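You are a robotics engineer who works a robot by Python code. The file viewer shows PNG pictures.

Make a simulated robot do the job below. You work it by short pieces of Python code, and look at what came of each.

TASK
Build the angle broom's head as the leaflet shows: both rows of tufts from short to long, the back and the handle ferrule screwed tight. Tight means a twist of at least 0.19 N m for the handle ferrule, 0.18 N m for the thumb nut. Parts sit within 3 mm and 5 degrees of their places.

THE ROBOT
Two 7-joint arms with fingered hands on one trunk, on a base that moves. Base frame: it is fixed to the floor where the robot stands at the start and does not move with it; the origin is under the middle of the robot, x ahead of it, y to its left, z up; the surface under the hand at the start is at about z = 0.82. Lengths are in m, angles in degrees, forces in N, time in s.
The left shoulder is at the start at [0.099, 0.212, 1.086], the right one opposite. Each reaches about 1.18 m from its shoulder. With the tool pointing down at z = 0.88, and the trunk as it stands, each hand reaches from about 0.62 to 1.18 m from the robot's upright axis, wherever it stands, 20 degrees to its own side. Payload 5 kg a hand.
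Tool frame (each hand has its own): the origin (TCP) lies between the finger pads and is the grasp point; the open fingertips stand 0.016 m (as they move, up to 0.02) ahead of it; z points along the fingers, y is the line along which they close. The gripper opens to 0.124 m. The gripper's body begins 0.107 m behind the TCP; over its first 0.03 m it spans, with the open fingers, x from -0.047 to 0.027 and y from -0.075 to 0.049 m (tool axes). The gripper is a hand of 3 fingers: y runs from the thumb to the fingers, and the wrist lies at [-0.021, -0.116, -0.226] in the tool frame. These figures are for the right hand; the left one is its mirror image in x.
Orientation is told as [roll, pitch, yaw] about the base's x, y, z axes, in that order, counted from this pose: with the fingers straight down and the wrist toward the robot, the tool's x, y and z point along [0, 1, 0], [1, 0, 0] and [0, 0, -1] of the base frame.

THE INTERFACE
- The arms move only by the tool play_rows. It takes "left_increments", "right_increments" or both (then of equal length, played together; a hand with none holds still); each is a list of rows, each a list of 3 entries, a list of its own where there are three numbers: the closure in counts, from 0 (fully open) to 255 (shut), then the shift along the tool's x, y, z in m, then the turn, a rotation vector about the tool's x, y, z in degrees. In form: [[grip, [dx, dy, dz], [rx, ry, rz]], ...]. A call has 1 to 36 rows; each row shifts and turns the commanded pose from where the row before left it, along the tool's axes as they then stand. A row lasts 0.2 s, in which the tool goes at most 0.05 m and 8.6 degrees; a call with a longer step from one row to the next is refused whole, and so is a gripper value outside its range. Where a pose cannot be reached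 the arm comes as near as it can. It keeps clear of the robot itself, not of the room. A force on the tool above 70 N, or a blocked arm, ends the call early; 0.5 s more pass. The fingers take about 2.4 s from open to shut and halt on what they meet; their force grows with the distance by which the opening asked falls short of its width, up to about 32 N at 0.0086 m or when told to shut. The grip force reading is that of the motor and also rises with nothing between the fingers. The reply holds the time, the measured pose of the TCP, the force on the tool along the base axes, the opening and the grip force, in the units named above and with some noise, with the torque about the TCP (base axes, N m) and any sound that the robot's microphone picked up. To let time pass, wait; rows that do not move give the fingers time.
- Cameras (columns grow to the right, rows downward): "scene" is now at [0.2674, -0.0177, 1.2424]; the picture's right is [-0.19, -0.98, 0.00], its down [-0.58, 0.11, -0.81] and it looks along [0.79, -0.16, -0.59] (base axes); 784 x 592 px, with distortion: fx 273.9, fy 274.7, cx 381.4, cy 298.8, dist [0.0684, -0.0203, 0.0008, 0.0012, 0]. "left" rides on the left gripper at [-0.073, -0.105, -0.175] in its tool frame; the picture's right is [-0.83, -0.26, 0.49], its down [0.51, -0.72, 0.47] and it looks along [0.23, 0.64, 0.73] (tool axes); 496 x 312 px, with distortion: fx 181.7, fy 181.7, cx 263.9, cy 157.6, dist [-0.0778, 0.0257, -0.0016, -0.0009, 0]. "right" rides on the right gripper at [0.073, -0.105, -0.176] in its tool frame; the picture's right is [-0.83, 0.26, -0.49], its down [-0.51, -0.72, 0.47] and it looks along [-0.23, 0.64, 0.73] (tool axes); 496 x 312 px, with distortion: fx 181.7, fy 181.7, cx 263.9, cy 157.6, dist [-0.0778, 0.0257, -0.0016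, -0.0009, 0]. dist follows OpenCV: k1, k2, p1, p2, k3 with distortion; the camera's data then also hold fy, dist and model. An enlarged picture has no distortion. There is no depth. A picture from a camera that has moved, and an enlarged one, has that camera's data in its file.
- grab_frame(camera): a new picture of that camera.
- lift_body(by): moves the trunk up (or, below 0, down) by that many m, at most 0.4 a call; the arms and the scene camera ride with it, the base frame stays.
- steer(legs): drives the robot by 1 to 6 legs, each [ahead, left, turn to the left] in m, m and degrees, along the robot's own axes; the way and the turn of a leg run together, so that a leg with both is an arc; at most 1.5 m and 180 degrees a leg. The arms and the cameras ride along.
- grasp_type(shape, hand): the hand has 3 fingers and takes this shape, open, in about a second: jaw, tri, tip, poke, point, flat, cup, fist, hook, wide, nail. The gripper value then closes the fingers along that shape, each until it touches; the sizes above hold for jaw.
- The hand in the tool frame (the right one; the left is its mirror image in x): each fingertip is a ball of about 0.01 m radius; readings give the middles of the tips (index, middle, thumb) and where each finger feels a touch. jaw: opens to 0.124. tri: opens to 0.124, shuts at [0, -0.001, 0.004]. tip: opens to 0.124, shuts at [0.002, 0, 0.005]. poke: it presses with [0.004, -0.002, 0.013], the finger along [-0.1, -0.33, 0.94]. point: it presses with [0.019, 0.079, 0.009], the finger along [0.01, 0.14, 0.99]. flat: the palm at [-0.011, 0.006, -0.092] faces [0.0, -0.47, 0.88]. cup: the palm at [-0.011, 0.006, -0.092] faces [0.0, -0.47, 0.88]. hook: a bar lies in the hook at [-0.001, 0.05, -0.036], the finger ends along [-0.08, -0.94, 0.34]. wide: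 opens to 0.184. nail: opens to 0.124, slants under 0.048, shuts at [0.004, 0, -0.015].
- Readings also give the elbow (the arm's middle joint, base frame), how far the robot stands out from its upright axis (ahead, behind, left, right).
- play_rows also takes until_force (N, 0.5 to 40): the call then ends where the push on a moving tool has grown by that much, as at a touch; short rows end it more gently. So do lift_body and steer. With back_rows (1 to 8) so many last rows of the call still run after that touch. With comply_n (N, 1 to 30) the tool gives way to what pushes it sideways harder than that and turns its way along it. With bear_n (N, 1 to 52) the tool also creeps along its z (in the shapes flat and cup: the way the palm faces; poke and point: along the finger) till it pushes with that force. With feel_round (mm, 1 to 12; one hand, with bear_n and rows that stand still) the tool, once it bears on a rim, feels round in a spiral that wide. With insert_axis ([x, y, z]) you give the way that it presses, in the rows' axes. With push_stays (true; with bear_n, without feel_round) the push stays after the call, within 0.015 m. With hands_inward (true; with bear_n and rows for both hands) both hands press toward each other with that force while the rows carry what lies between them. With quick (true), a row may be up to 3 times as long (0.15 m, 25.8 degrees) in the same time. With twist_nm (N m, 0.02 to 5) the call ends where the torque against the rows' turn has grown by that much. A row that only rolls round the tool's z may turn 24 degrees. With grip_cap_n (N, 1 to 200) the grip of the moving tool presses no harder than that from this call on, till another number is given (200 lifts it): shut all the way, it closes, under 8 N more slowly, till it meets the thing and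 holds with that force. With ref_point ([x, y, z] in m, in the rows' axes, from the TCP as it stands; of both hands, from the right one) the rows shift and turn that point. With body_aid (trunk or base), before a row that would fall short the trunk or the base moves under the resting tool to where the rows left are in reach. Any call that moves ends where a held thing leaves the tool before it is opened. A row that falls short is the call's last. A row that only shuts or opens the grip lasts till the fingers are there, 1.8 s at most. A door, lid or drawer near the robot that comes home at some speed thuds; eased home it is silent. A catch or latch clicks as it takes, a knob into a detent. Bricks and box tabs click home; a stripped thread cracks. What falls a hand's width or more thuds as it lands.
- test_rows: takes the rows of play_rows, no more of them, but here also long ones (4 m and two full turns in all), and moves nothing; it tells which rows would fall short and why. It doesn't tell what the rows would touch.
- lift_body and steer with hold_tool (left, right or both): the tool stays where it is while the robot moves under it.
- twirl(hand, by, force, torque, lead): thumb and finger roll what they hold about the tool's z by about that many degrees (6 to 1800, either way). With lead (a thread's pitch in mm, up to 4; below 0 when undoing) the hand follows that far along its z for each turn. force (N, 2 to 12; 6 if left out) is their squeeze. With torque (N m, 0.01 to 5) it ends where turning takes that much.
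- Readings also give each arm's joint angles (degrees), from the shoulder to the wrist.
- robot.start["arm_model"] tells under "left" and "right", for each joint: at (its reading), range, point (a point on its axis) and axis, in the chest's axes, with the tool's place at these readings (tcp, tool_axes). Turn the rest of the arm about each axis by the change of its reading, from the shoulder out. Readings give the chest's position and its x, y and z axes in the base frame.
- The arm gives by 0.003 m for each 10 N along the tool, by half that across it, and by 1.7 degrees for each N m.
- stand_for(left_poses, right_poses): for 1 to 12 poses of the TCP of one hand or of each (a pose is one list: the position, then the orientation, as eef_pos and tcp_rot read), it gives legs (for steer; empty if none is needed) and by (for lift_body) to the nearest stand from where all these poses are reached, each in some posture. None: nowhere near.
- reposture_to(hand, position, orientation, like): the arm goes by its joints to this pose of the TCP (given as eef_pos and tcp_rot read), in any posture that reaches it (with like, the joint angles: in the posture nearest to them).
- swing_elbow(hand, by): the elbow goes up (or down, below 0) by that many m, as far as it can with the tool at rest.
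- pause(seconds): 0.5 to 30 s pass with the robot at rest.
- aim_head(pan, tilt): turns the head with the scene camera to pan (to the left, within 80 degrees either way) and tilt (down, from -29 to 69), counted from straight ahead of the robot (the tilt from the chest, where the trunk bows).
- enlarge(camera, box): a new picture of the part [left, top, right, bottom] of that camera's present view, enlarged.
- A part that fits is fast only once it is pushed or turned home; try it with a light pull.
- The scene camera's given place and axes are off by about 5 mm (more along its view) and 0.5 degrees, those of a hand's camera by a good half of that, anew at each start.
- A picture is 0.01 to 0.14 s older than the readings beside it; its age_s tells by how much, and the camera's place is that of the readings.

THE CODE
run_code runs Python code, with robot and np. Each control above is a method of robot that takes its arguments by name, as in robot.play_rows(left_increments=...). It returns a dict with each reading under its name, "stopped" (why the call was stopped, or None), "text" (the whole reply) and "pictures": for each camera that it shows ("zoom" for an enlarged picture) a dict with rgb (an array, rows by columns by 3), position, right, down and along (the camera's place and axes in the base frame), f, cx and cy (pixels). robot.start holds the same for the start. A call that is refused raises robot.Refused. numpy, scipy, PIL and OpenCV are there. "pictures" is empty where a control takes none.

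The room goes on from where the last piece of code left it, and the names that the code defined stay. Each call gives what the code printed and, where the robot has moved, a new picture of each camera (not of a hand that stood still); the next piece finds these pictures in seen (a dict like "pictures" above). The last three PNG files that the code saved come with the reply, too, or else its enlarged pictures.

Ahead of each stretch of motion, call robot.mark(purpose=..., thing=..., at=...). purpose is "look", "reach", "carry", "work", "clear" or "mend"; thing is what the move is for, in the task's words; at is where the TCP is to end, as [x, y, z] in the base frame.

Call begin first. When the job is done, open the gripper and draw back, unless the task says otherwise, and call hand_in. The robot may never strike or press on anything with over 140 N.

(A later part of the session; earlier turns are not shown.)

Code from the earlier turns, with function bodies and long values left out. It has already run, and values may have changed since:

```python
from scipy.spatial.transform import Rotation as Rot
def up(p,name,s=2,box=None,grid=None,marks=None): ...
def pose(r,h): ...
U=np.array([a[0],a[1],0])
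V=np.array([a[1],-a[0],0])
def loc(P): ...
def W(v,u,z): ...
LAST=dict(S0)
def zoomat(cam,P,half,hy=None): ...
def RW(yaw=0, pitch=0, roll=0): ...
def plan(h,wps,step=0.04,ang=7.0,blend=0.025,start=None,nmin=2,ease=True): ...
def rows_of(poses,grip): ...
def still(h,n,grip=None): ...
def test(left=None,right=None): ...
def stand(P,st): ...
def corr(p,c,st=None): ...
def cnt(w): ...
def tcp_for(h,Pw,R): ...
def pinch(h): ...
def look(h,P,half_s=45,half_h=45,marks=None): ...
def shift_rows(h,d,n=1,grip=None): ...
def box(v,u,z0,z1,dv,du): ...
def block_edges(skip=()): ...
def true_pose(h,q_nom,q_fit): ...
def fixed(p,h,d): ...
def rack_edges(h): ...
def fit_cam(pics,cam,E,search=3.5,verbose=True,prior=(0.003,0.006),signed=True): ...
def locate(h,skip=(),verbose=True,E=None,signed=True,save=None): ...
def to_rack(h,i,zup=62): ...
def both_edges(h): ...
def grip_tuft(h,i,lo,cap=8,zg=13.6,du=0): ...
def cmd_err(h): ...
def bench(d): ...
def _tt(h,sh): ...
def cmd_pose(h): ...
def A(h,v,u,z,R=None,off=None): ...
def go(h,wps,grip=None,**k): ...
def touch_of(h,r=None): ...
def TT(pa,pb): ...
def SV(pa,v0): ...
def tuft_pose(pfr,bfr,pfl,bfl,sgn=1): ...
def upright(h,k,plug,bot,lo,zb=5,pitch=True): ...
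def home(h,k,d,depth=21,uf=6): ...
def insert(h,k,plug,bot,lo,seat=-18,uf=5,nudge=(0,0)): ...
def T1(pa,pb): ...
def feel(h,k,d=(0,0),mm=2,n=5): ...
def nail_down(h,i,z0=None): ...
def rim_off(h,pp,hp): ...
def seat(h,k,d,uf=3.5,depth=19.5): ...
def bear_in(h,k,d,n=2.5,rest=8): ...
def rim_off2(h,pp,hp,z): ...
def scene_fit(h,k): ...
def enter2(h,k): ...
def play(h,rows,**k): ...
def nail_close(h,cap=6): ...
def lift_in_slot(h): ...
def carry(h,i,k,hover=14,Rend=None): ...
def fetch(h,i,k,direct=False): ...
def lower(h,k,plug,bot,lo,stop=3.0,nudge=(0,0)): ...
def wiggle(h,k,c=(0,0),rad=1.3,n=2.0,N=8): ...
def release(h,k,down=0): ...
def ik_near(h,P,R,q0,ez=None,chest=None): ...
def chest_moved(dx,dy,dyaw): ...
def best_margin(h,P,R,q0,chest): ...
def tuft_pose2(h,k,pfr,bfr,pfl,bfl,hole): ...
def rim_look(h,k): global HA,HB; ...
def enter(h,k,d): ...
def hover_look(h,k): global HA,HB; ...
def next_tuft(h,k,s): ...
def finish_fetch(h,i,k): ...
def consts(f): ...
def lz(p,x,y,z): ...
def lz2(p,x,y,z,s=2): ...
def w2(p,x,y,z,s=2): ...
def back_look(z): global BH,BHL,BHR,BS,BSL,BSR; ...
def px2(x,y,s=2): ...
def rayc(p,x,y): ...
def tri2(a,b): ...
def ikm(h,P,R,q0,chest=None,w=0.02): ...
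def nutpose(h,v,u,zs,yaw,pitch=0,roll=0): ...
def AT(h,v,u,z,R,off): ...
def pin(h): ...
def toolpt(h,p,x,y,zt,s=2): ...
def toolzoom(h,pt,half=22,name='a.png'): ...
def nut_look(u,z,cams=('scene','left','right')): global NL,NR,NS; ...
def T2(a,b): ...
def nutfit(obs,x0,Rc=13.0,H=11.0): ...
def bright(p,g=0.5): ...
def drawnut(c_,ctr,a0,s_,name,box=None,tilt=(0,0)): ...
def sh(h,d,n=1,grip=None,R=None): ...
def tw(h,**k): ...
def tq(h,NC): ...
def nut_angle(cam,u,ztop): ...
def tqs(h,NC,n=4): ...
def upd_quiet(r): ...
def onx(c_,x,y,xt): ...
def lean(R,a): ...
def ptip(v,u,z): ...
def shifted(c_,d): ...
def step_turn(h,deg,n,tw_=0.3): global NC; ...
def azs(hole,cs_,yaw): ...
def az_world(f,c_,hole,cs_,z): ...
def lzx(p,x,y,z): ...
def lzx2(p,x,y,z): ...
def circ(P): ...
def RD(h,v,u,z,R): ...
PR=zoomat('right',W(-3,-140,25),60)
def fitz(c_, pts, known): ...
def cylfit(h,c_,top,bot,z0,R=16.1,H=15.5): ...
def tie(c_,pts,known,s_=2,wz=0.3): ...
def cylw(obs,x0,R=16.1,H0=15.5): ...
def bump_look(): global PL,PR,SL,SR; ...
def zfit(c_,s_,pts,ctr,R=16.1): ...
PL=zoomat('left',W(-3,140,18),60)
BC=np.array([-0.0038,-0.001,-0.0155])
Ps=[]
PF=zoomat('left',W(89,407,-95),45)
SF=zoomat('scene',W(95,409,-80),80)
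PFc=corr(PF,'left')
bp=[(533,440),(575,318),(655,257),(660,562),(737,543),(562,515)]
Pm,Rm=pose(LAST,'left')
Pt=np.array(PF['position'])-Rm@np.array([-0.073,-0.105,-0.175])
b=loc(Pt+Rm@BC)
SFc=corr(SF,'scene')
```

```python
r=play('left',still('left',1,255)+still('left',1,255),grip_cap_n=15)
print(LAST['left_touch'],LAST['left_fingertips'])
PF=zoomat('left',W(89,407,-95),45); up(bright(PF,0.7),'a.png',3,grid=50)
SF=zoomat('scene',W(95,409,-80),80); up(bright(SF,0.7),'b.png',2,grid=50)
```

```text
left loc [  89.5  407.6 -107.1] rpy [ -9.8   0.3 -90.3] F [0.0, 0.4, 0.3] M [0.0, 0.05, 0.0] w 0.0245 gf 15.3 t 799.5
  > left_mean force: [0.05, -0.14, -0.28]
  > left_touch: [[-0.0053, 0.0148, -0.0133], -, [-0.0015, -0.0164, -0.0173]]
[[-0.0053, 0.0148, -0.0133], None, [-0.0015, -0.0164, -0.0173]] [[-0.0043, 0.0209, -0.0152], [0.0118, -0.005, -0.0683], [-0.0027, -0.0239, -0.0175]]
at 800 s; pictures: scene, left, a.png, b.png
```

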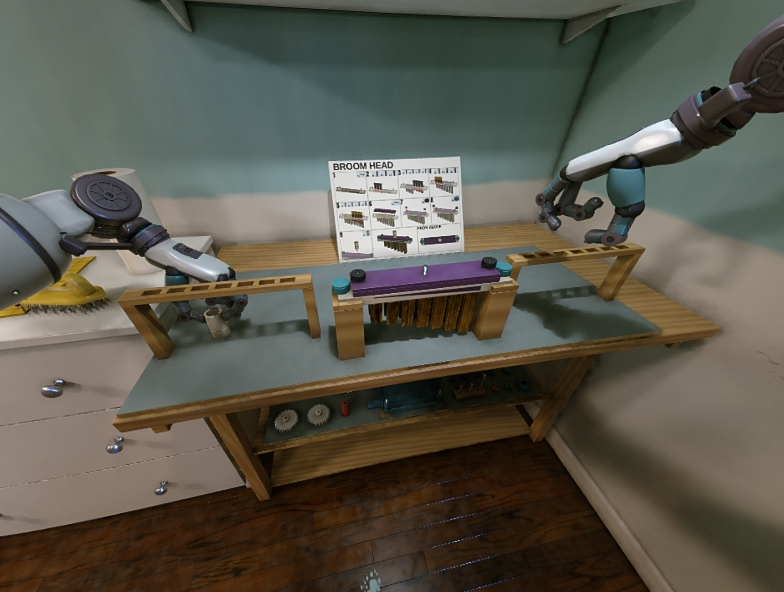

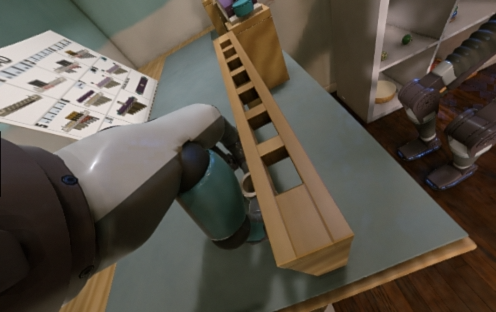

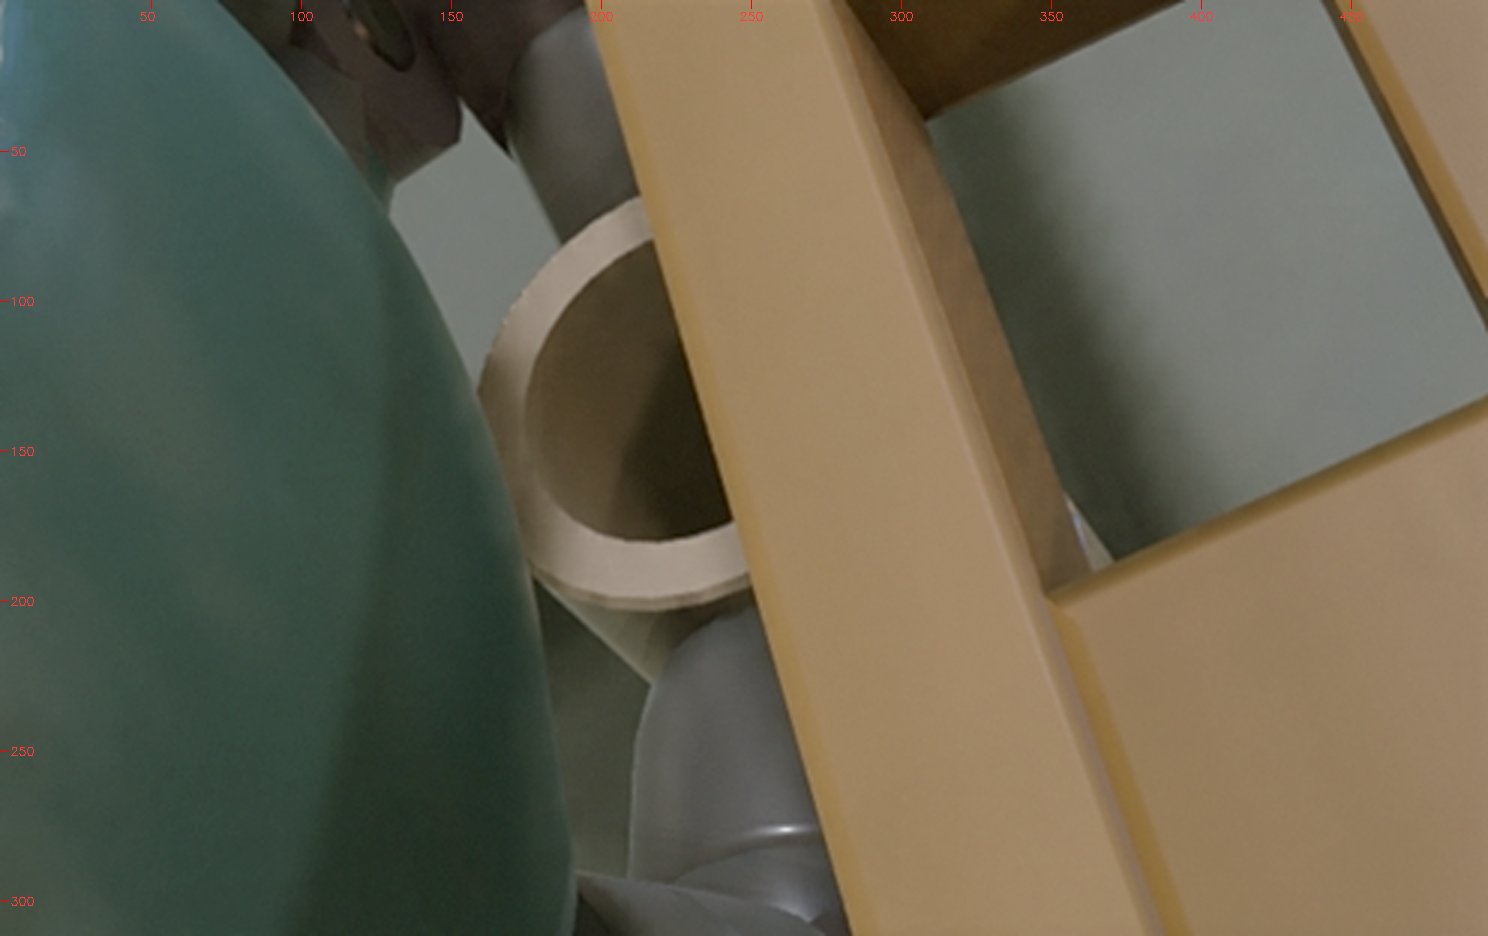

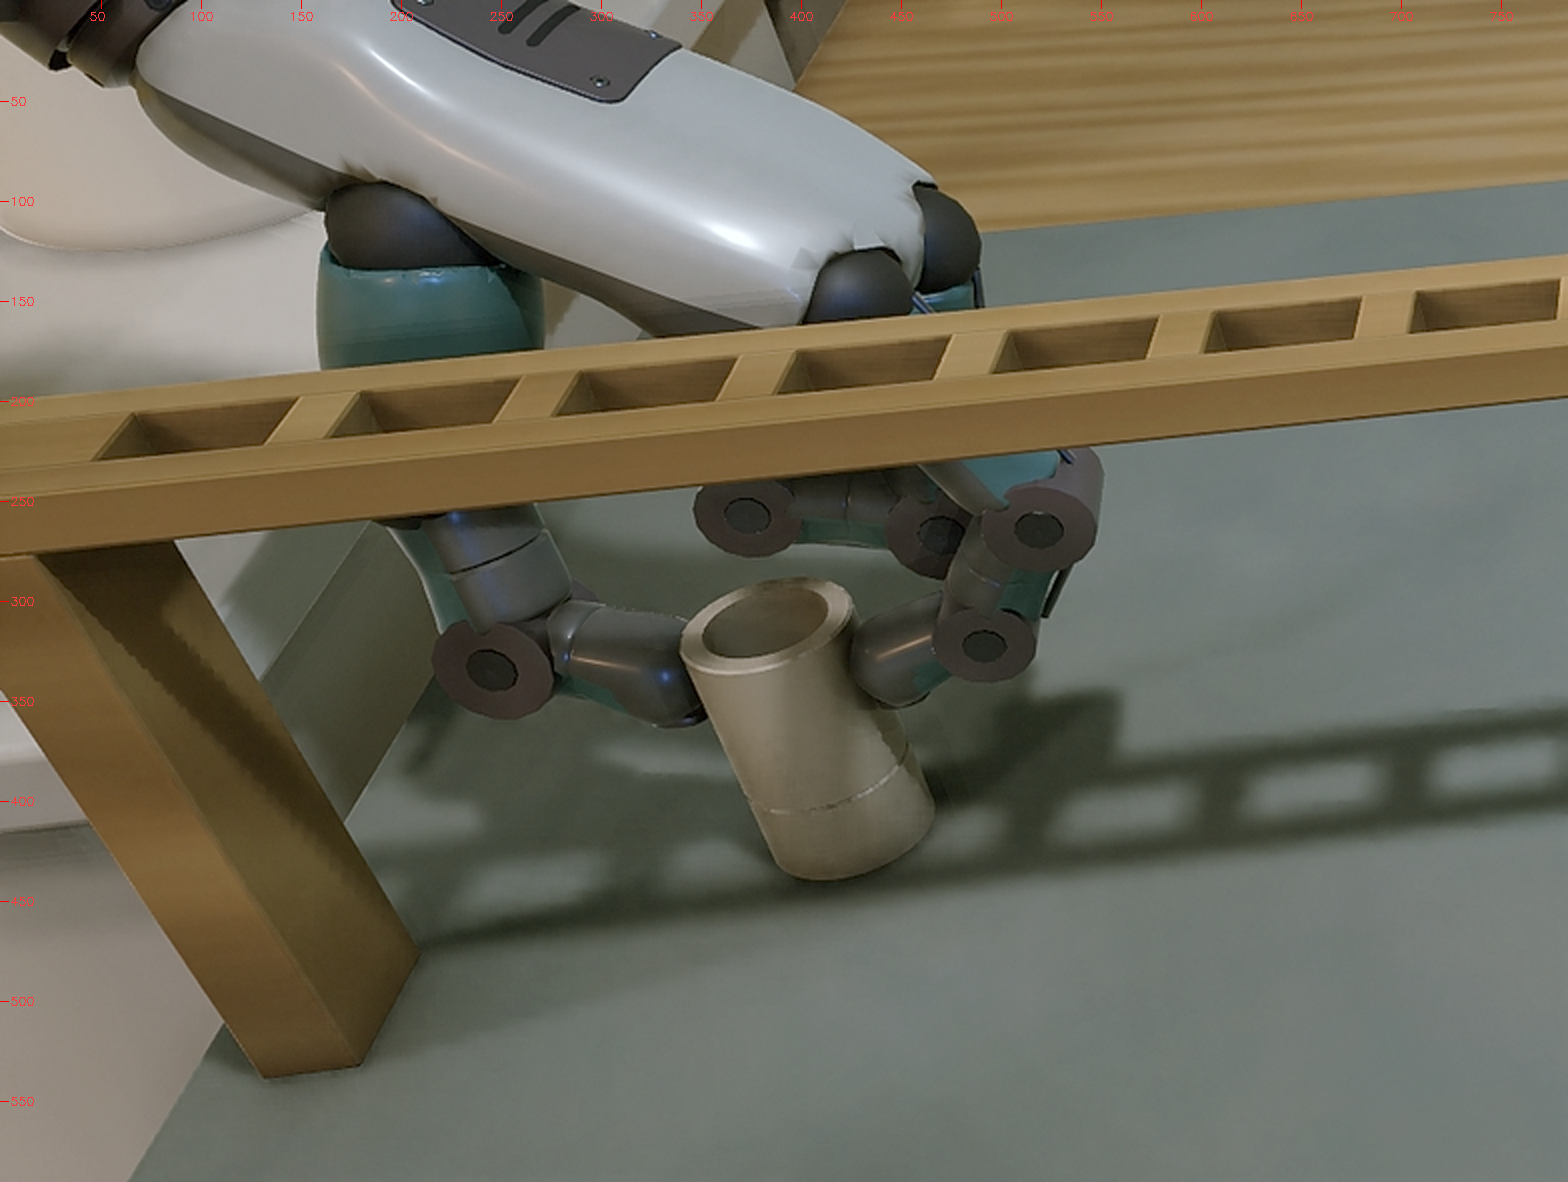

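```python
Pc,Rc=cmd_pose('left'); Pm,Rm=pose(LAST,'left'); P0=(Pc+Pm)/2
RS=Rot.from_euler('z',30,degrees=True).as_matrix()@Rc
def BP(v,u,z,R): return W(v,u,z)-R@BC
ps=plan('left',[(BP(115,405,70,Rc),Rc),(BP(40,150,125,RS),RS),(BP(0,0,112,RS),RS),(BP(0,0,95,RS),RS)],start=(P0,Rc),step=0.036,ang=7,blend=[0.04,0.05,0.01])
rr=rows_of(ps,255); print(len(rr)); print(test(left=rr))
for P_,R_ in ps: print(np.round(loc(P_+R_@BC)-[0,0,50]),end=' ')
robot.mark(purpose='carry',thing='handle ferrule',at=[float(x) for x in BP(0,0,75,RS)])
r=play('left',rr)
print(LAST['left_touch'])
def fer_look(z=45):
    global PL,PR,SS
    PL=zoomat('left',W(0,0,z+10),45); PR=zoomat('right',W(0,0,z+8),48); SS=zoomat('scene',W(0,0,z+8),40)
    up(bright(PL,0.7),'a.png',3,grid=50); up(bright(PR,0.7),'b.png',3,grid=50); up(bright(SS,0.7),'c.png',2,grid=50)
fer_look()
```

```text
19
every row is in reach
left fingertips at the last pose, as now bent (base frame): [[0.544, -0.136, 1.065], [0.558, -0.103, 1.115], [0.529, -0.094, 1.067]]
[  88.  409. -141.] [  90.  408. -128.] [ 96. 408. -94.] [102. 407. -61.] [107. 406. -27.] [111. 400.   6.] [106. 375.  26.] [ 97. 343.  33.] [ 87. 311.  40.] [ 78. 279.  47.] [ 68. 247.  54.] [ 59. 215.  61.] [ 50. 183.  68.] [ 40. 150.  71.] [ 31. 117.  72.] [23. 85. 69.] [14. 52. 67.] [ 5. 19. 64.] [ 0.  0. 55.] [ 0.  0. 45.] left loc [ 0.6 -0.4 78.8] rpy [-10.2   0.2 -59.9] F [-0.8, -0.1, -0.2] M [0.0, 0.03, 0.0] w 0.0244 gf 14.9 t 803.8
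  > left_touch: [[-0.0044, 0.0146, -0.0142], -, [-0.0016, -0.0162, -0.0157]]
[[-0.0044, 0.0146, -0.0142], None, [-0.0016, -0.0162, -0.0157]]
at 804 s; pictures: scene, left, a.png, b.png, c.png
```

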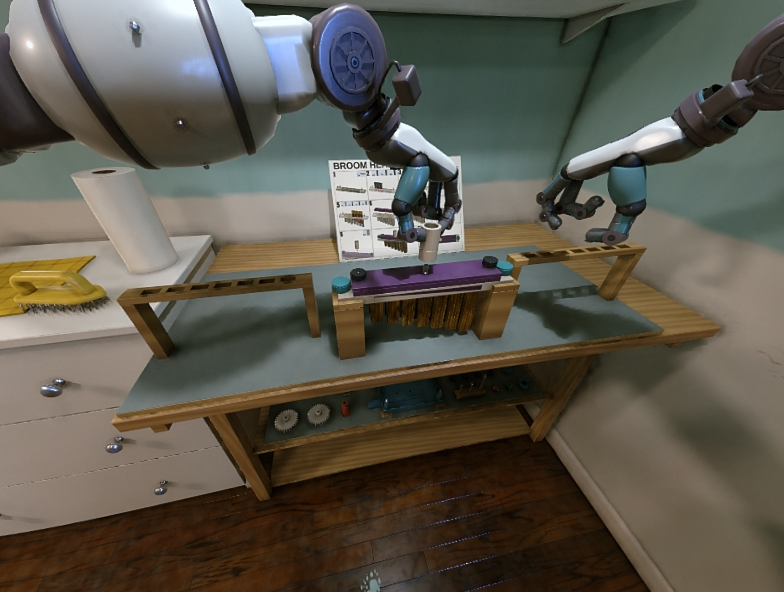

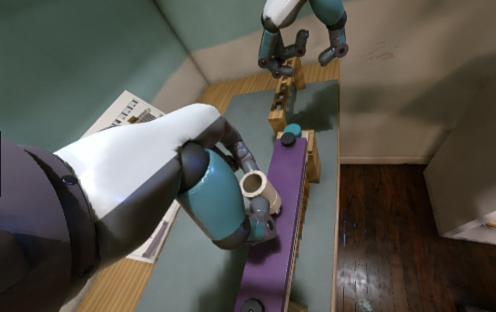

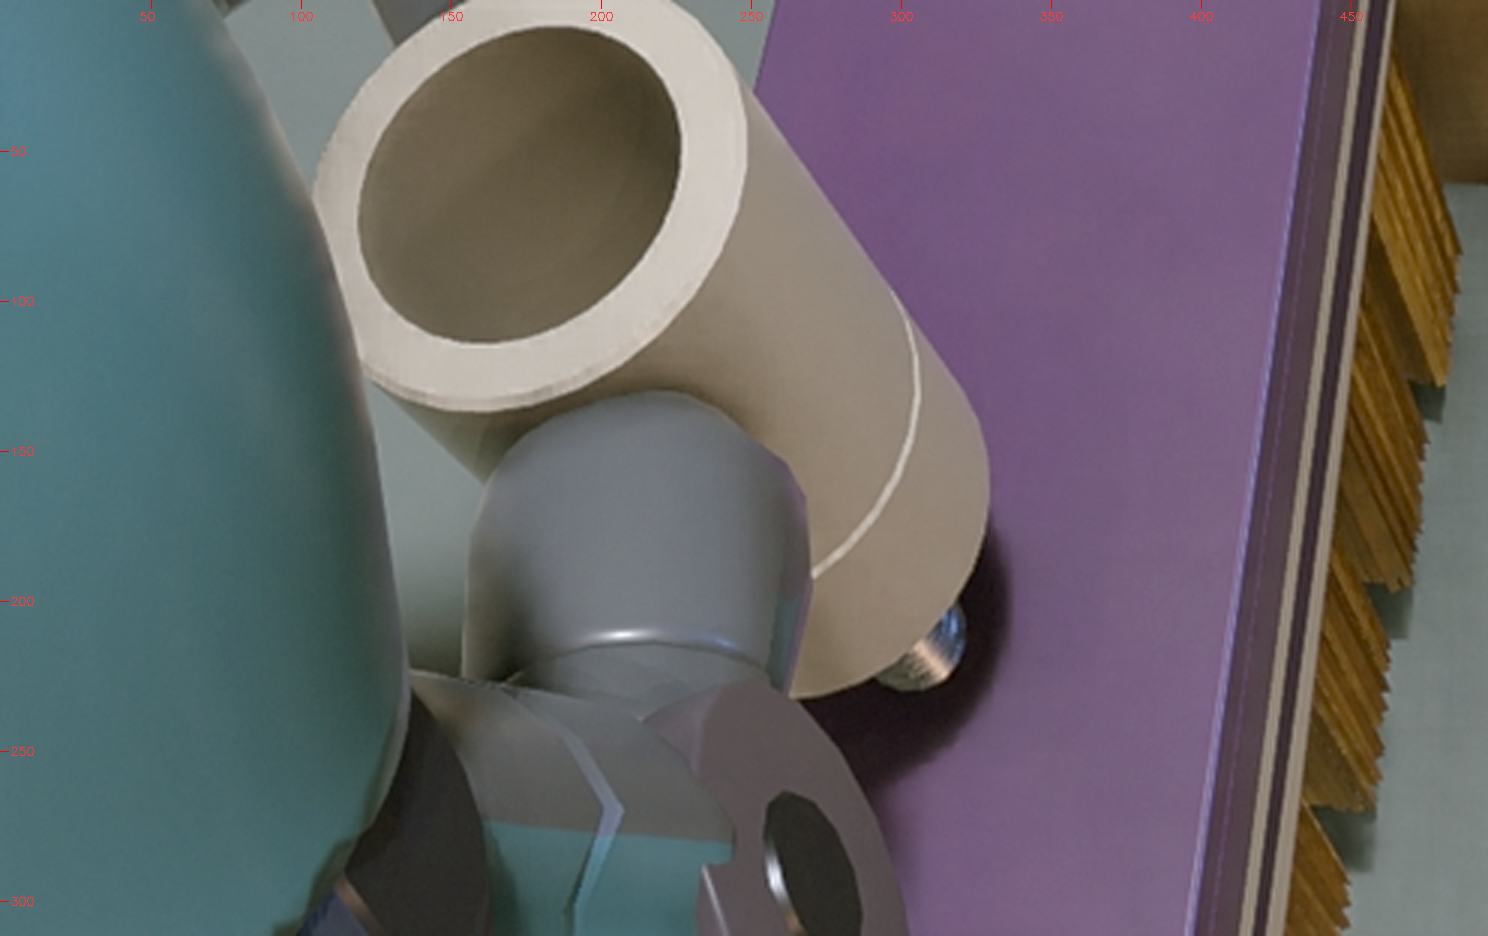

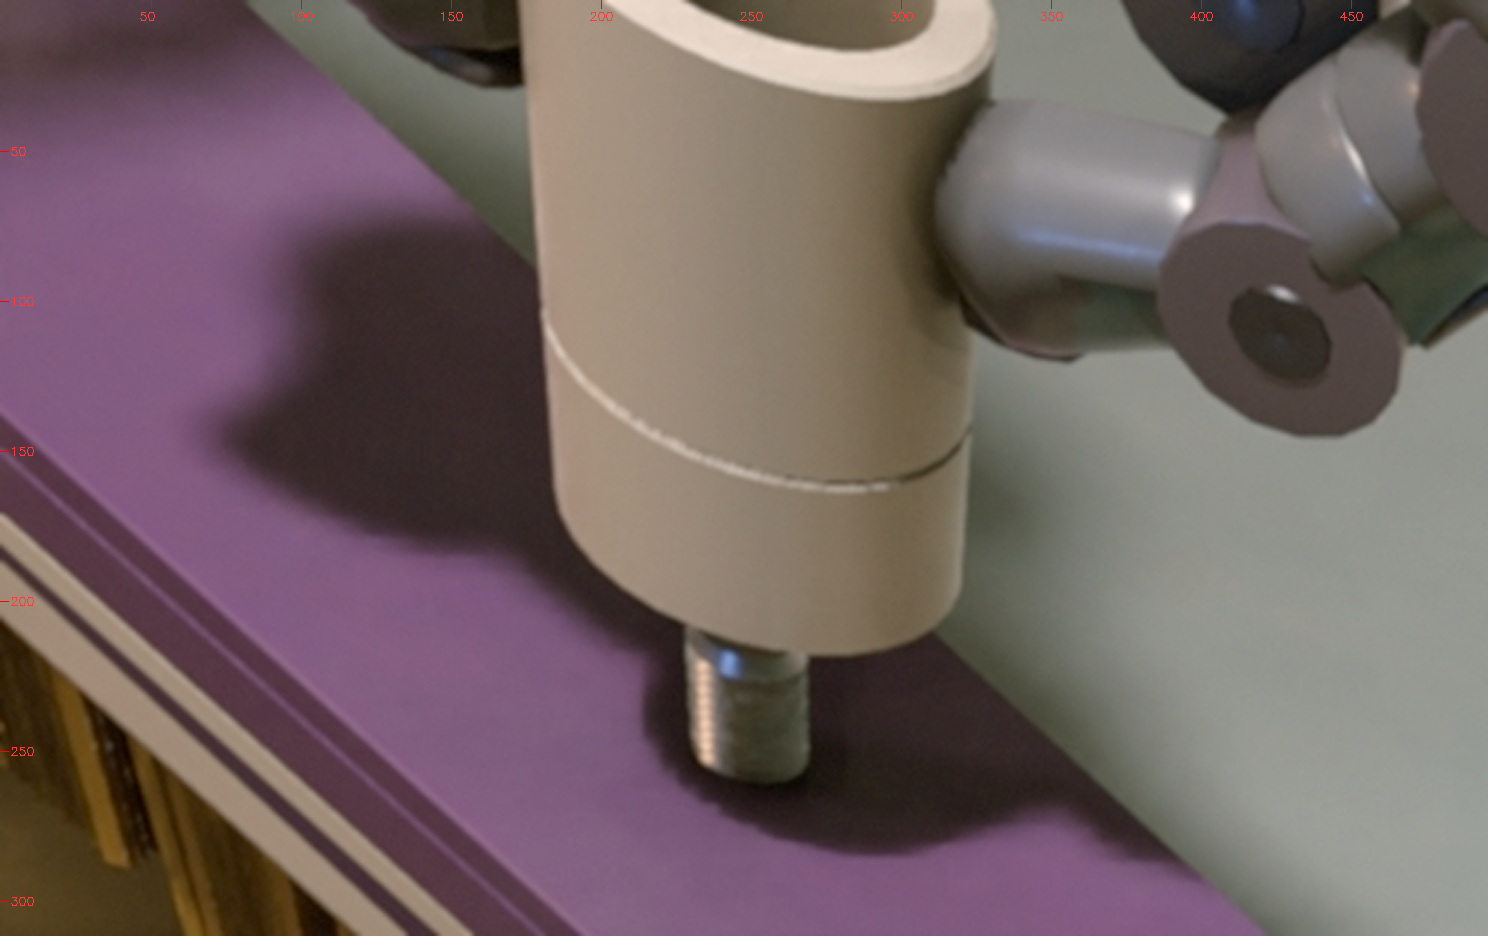

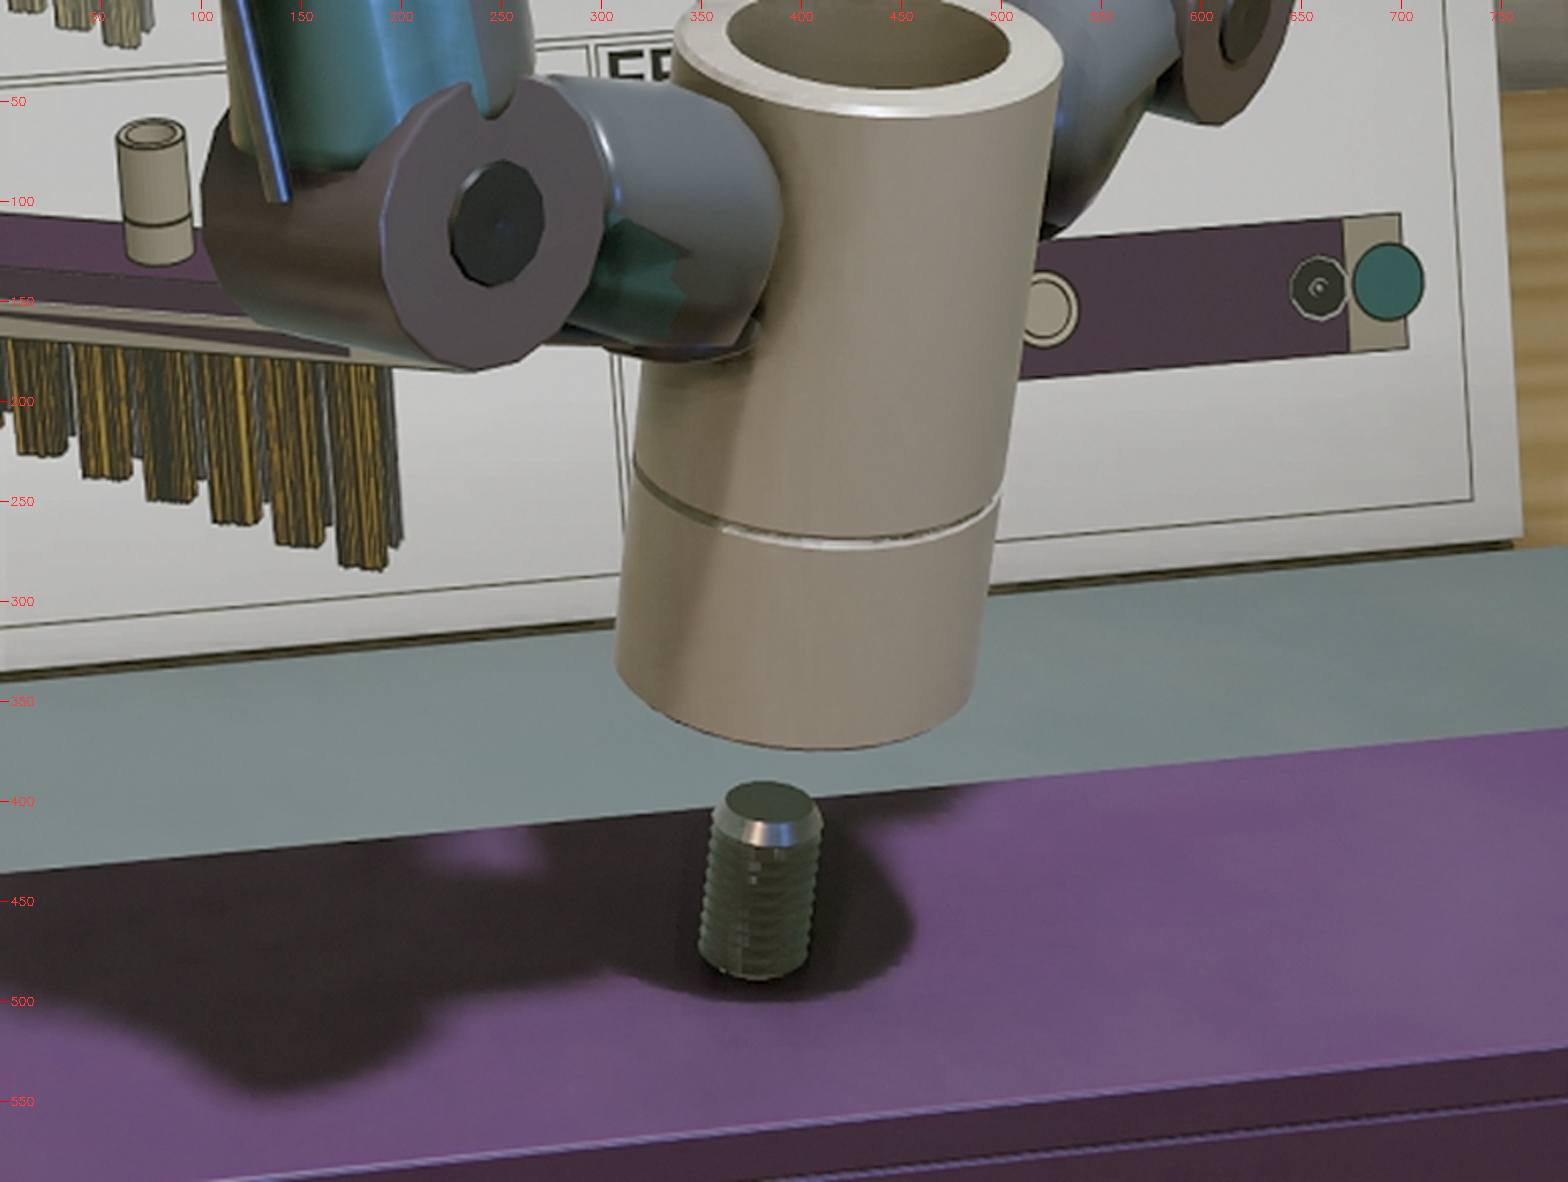

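```python
def axplane(c_,s_,Lp,Rp):
    def nrm(pts):
        D=np.array([rayc(c_,*px2(*xy,s_))[1] for xy in pts]); D/=np.linalg.norm(D,axis=1)[:,None]
        n=np.linalg.svd(D)[2][-1]; return n if n@np.array(c_['right'])>0 else -n
    n=nrm(Lp)+nrm(Rp); return np.array(c_['position']),n/np.linalg.norm(n)
def axis_at(pls,z):
    A_=[];b_=[]
    for o,n in pls:
        A_.append([n@V,n@U]); b_.append(n@(o-W(0,0,z))*1000)
    return np.linalg.lstsq(np.array(A_),np.array(b_),rcond=None)[0]
SSc=corr(SS,'scene'); PRc=corr(PR,'right'); PLc=corr(PL,'left')
fs=axplane(SSc,2,[(615,655),(634,465),(642,370)],[(972,690),(1001,495),(1060,85)])
fr=axplane(PRc,3,[(555,490),(541,310),(521,20)],[(961,580),(972,430),(996,30)])
for z in (45,70,100): print('ferrule',z,np.round(axis_at([fs,fr],z),2))
def midray(c_,s_,a,b):
    o,d1=rayc(c_,*px2(*a,s_)); o,d2=rayc(c_,*px2(*b,s_)); d=d1/np.linalg.norm(d1)+d2/np.linalg.norm(d2)
    n=np.cross(d,[0,0,1.]); return o,n/np.linalg.norm(n)
for a,b,c_,d in [((699,945),(808,948),(691,745),(809,760)),((711,820),(823,822),(686,650),(808,670))]:
    print('stud',np.round(axis_at([midray(SSc,2,a,b),midray(PRc,3,c_,d)],25),2))
print('ferrule bottom',np.round(axis_at([midray(SSc,2,(615,655),(972,690)),midray(PRc,3,(555,490),(961,580))],45),2))
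ctr=axis_at([fs,fr],45)
print('bottom z',zfit(SSc,2,[(680,722),(820,750),(930,728)],ctr,15.7),zfit(PRc,3,[(610,585),(720,637),(840,656),(920,640)],ctr,15.7))
print('stud top',lz(SSc,*px2(770,802),34))
print('left cam: bottom',circ([lzx(PLc,*px2(*xy,3),45) for xy in [(990,480),(975,568),(930,638),(870,683),(800,698)]]),'bore',circ([lzx(PLc,*px2(*xy,3),103) for xy in [(358,215),(560,27),(681,145),(480,342),(410,97),(620,270)]]),'stud foot',circ([lzx(PLc,*px2(*xy,3),16) for xy in [(966,632),(950,672),(912,691),(880,683)]]))
```

```text
ferrule 45 [-0.08 -0.94]
ferrule 70 [ 0.13 -1.15]
ferrule 100 [ 0.38 -1.39]
stud [-1.22  0.28]
stud [-1.2   0.35]
ferrule bottom [-0.06 -0.93]
bottom z (np.float64(32.7), array([ 0.6, -5. ,  5.3])) (np.float64(24.0), array([ 4.1, -4.6, -3.2,  4.8]))
stud top [-2.6  0.8 34. ]
left cam: bottom (array([-0.98, -0.36]), np.float64(15.34), np.float64(0.14)) bore (array([ 0.54, -1.76]), np.float64(11.57), np.float64(0.42)) stud foot (array([-1.04,  0.27]), np.float64(5.02), np.float64(0.01))
at 804 s; pictures: none, as the robot has not moved
```

```python
rows=sh('left',(-1.0,1.2,-5),2)+sh('left',(0,0,-22),11)
r=play('left',rows,until_force=2.5)
Pm,Rm=pose(LAST,'left'); print('ball',loc(Pm+Rm@BC), LAST['left_touch'])
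fer_look(35)
```

```text
left loc [ 0.6  0.5 55.1] rpy [-10.1   0.1 -59.9] F [-0.1, -0.5, 0.3] M [-0.02, 0.04, -0.05] w 0.0243 gf 14.8 t 806.9
STOPPED: stopped in row 13 (left hand): the force on the tool changed by as much as was asked; the commanded pose now lies on the row's line, as far along as the tool got
  > left_touch: [[-0.0039, 0.0146, -0.0132], -, [-0.0007, -0.0171, -0.017]]
ball [-0.7918  0.7788 71.0492] [[-0.0039, 0.0146, -0.0132], None, [-0.0007, -0.0171, -0.017]]
at 807 s; pictures: scene, left, a.png, b.png, c.png
```

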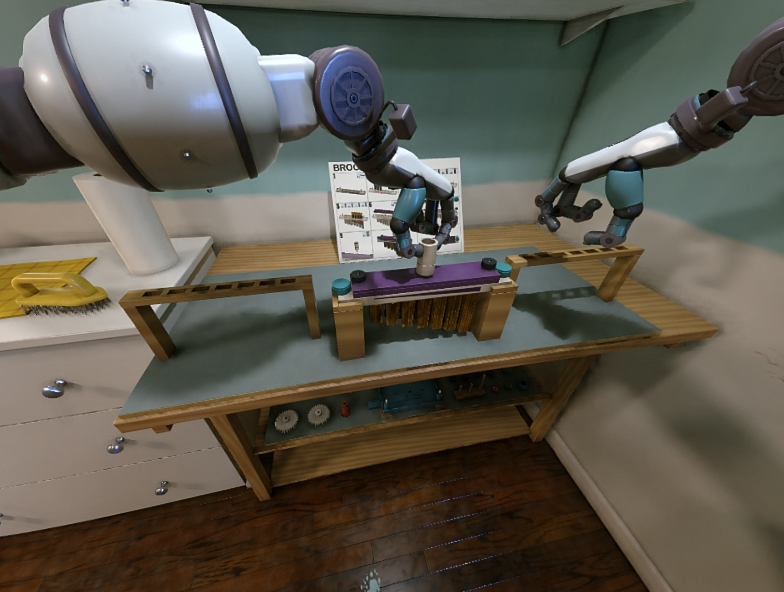

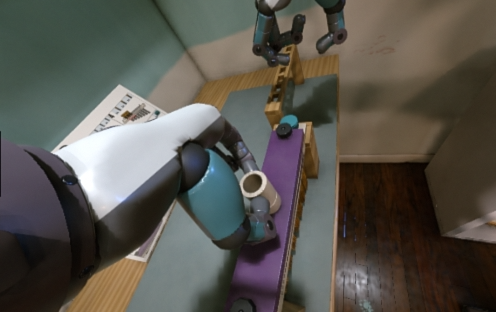

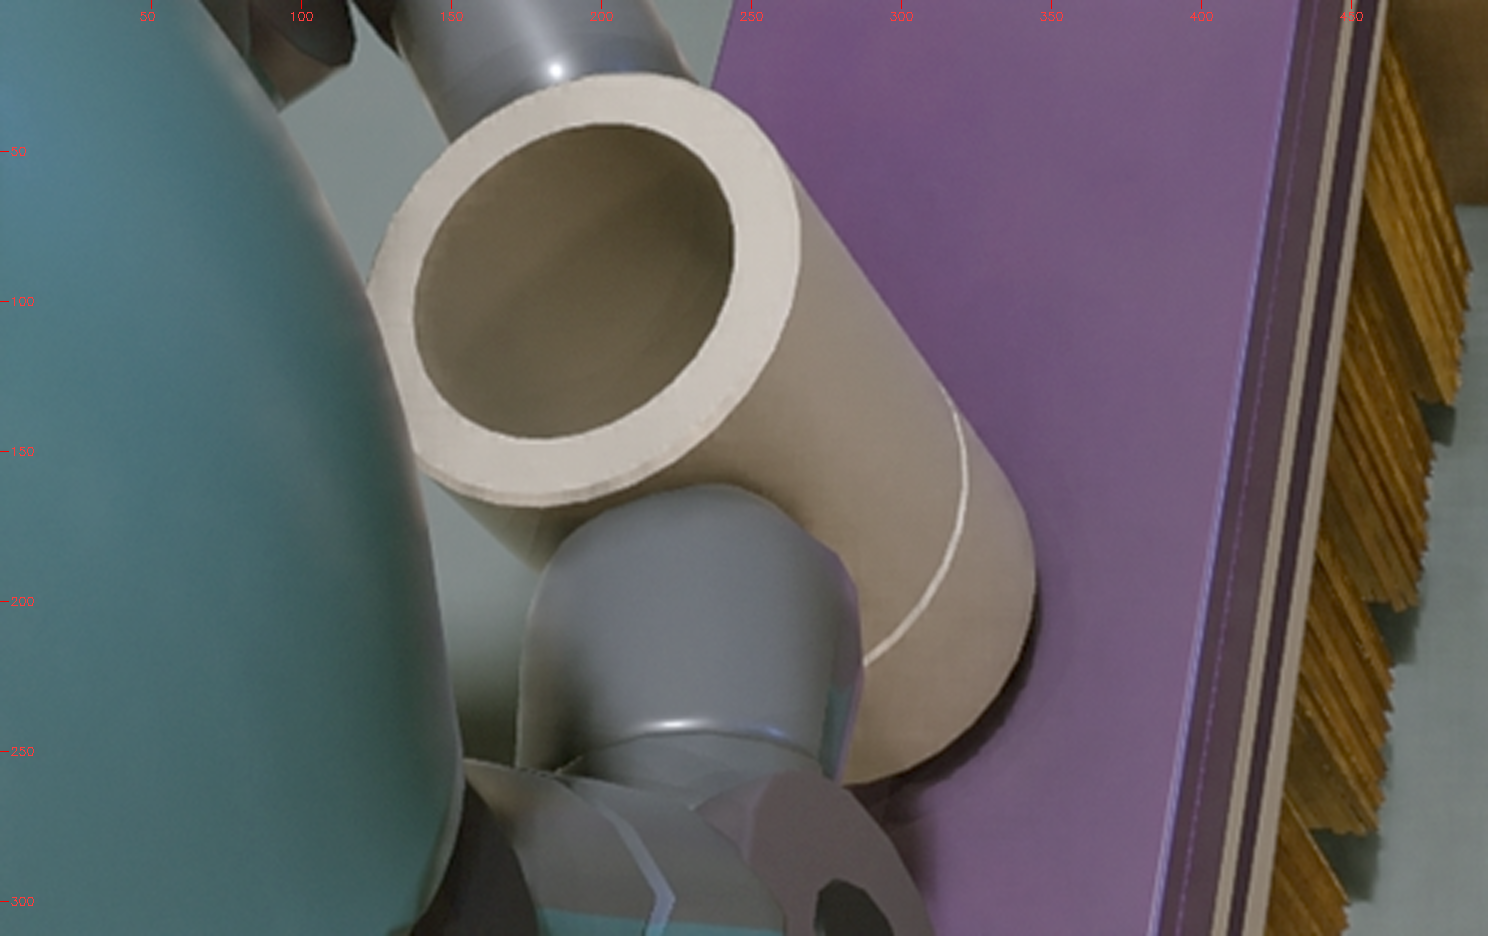

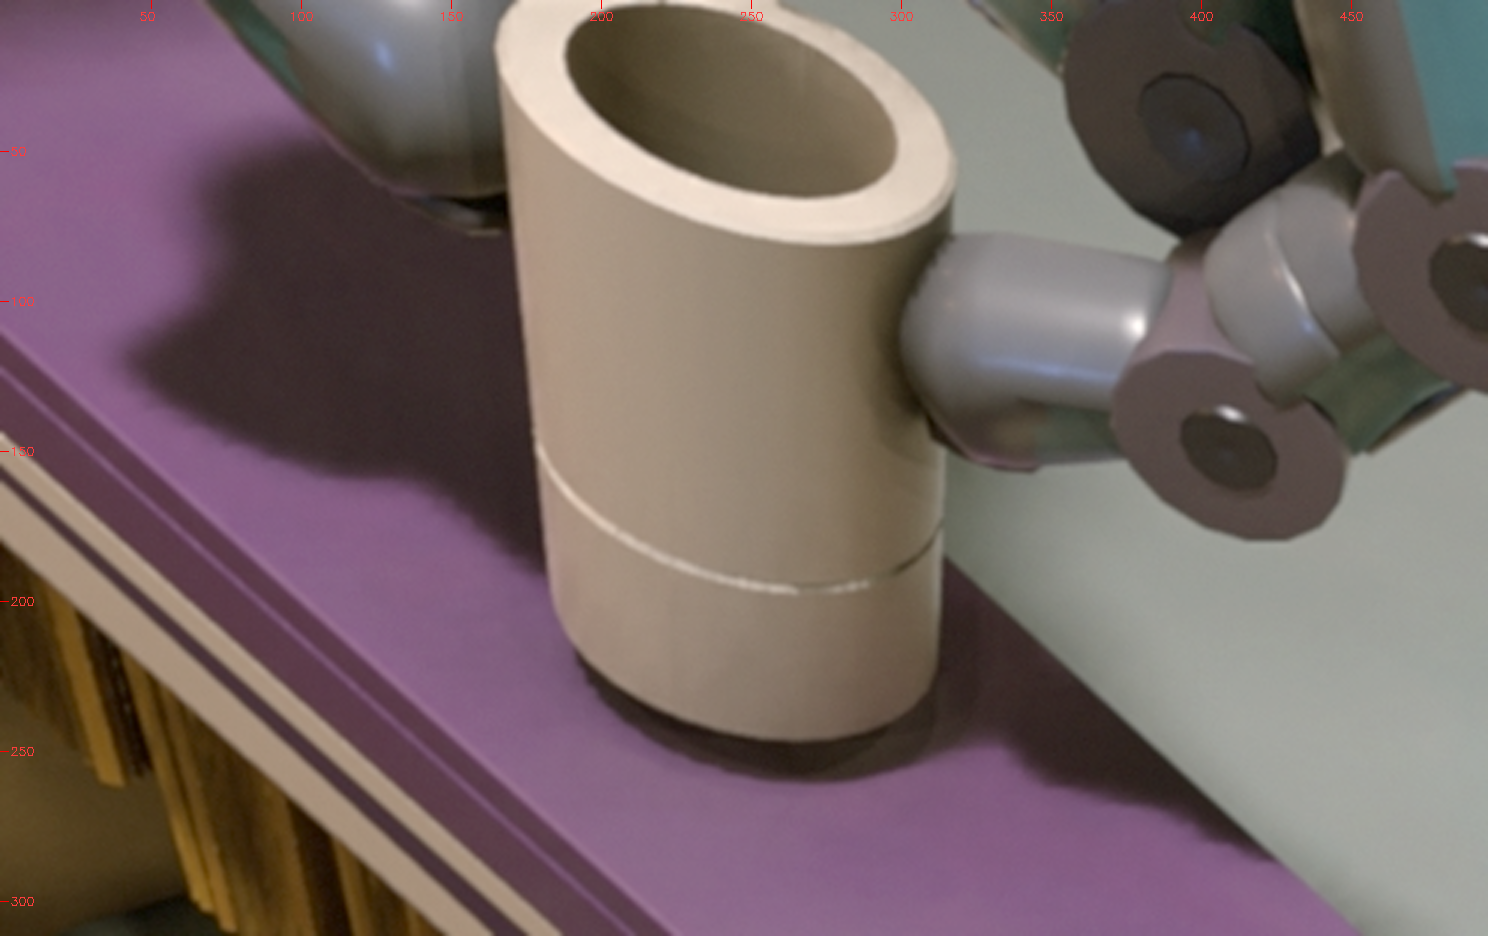

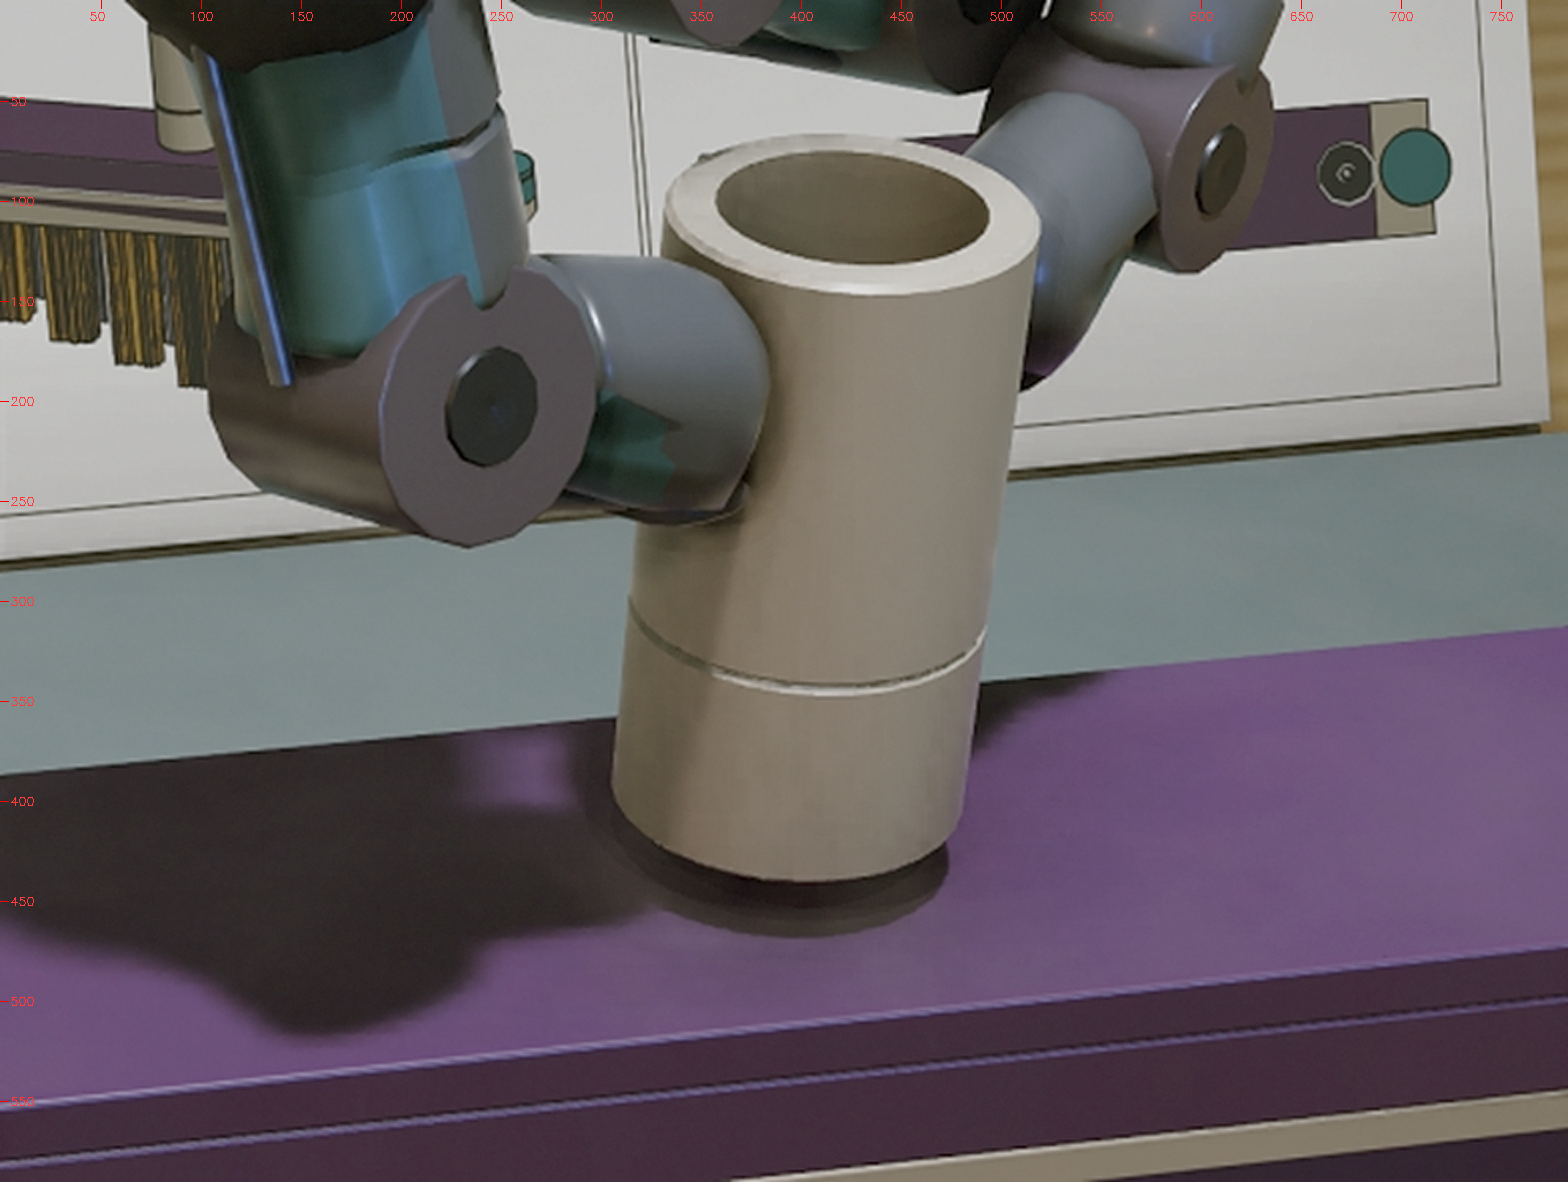

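```python
PLc=corr(PL,'left'); SSc=corr(SS,'scene')
Pm,Rm=pose(LAST,'left'); Pt=np.array(PL['position'])-Rm@np.array([-0.073,-0.105,-0.175]); b=loc(Pt+Rm@BC); print('ball',b)
for z in (78,79,80): print(z,circ([lzx(PLc,*px2(*xy,3),z) for xy in [(414,310),(610,123),(735,245),(540,438),(465,193),(680,363)]]))
print('bottom',[circ([lzx(PLc,*px2(*xy,3),z) for xy in [(1035,575),(1020,655),(975,722),(915,768),(850,785)]]) for z in (20,21)])
Pc,Rc=cmd_pose('left')
RT=RW(-60)
rv=np.degrees(Rot.from_matrix(Rm.T@RT).as_rotvec()); print(rv)
robot.mark(purpose='work',thing='handle ferrule',at=[float(x) for x in BP(-1,0.5,66,RT)])
rows=still('left',1,cnt(35))+[[cnt(35),[0,0,0],[float(x)/3 for x in rv]]]*3
r=play('left',rows,ref_point=[float(x) for x in BC])
Pm,Rm=pose(LAST,'left'); print('ball',loc(Pm+Rm@BC), LAST['left_fingertips'])
fer_look(35)
```

```text
ball [-1.0617  1.6374 72.5764]
78 (array([ 1.77, -0.34]), np.float64(11.85), np.float64(0.32))
79 (array([1.2 , 0.12]), np.float64(11.77), np.float64(0.32))
80 (array([0.62, 0.58]), np.float64(11.7), np.float64(0.32))
bottom [(array([1.01, 0.58]), np.float64(15.96), np.float64(0.09)), (array([0.59, 0.91]), np.float64(15.88), np.float64(0.09))]
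[-0.0927 10.1001  0.089 ]
left loc [ 2.8  1.8 57.6] rpy [  0.1   0.2 -59.9] F [0.4, 0.3, 1.1] M [-0.01, -0.02, 0.0] w 0.0346 gf 0.1 t 809.0
ball [-0.9557  0.6546 73.118 ] [[-0.0037, 0.0265, -0.0144], [0.0126, -0.0036, -0.0573], [-0.0039, -0.0292, -0.0164]]
at 809 s; pictures: scene, left, a.png, b.png, c.png
```

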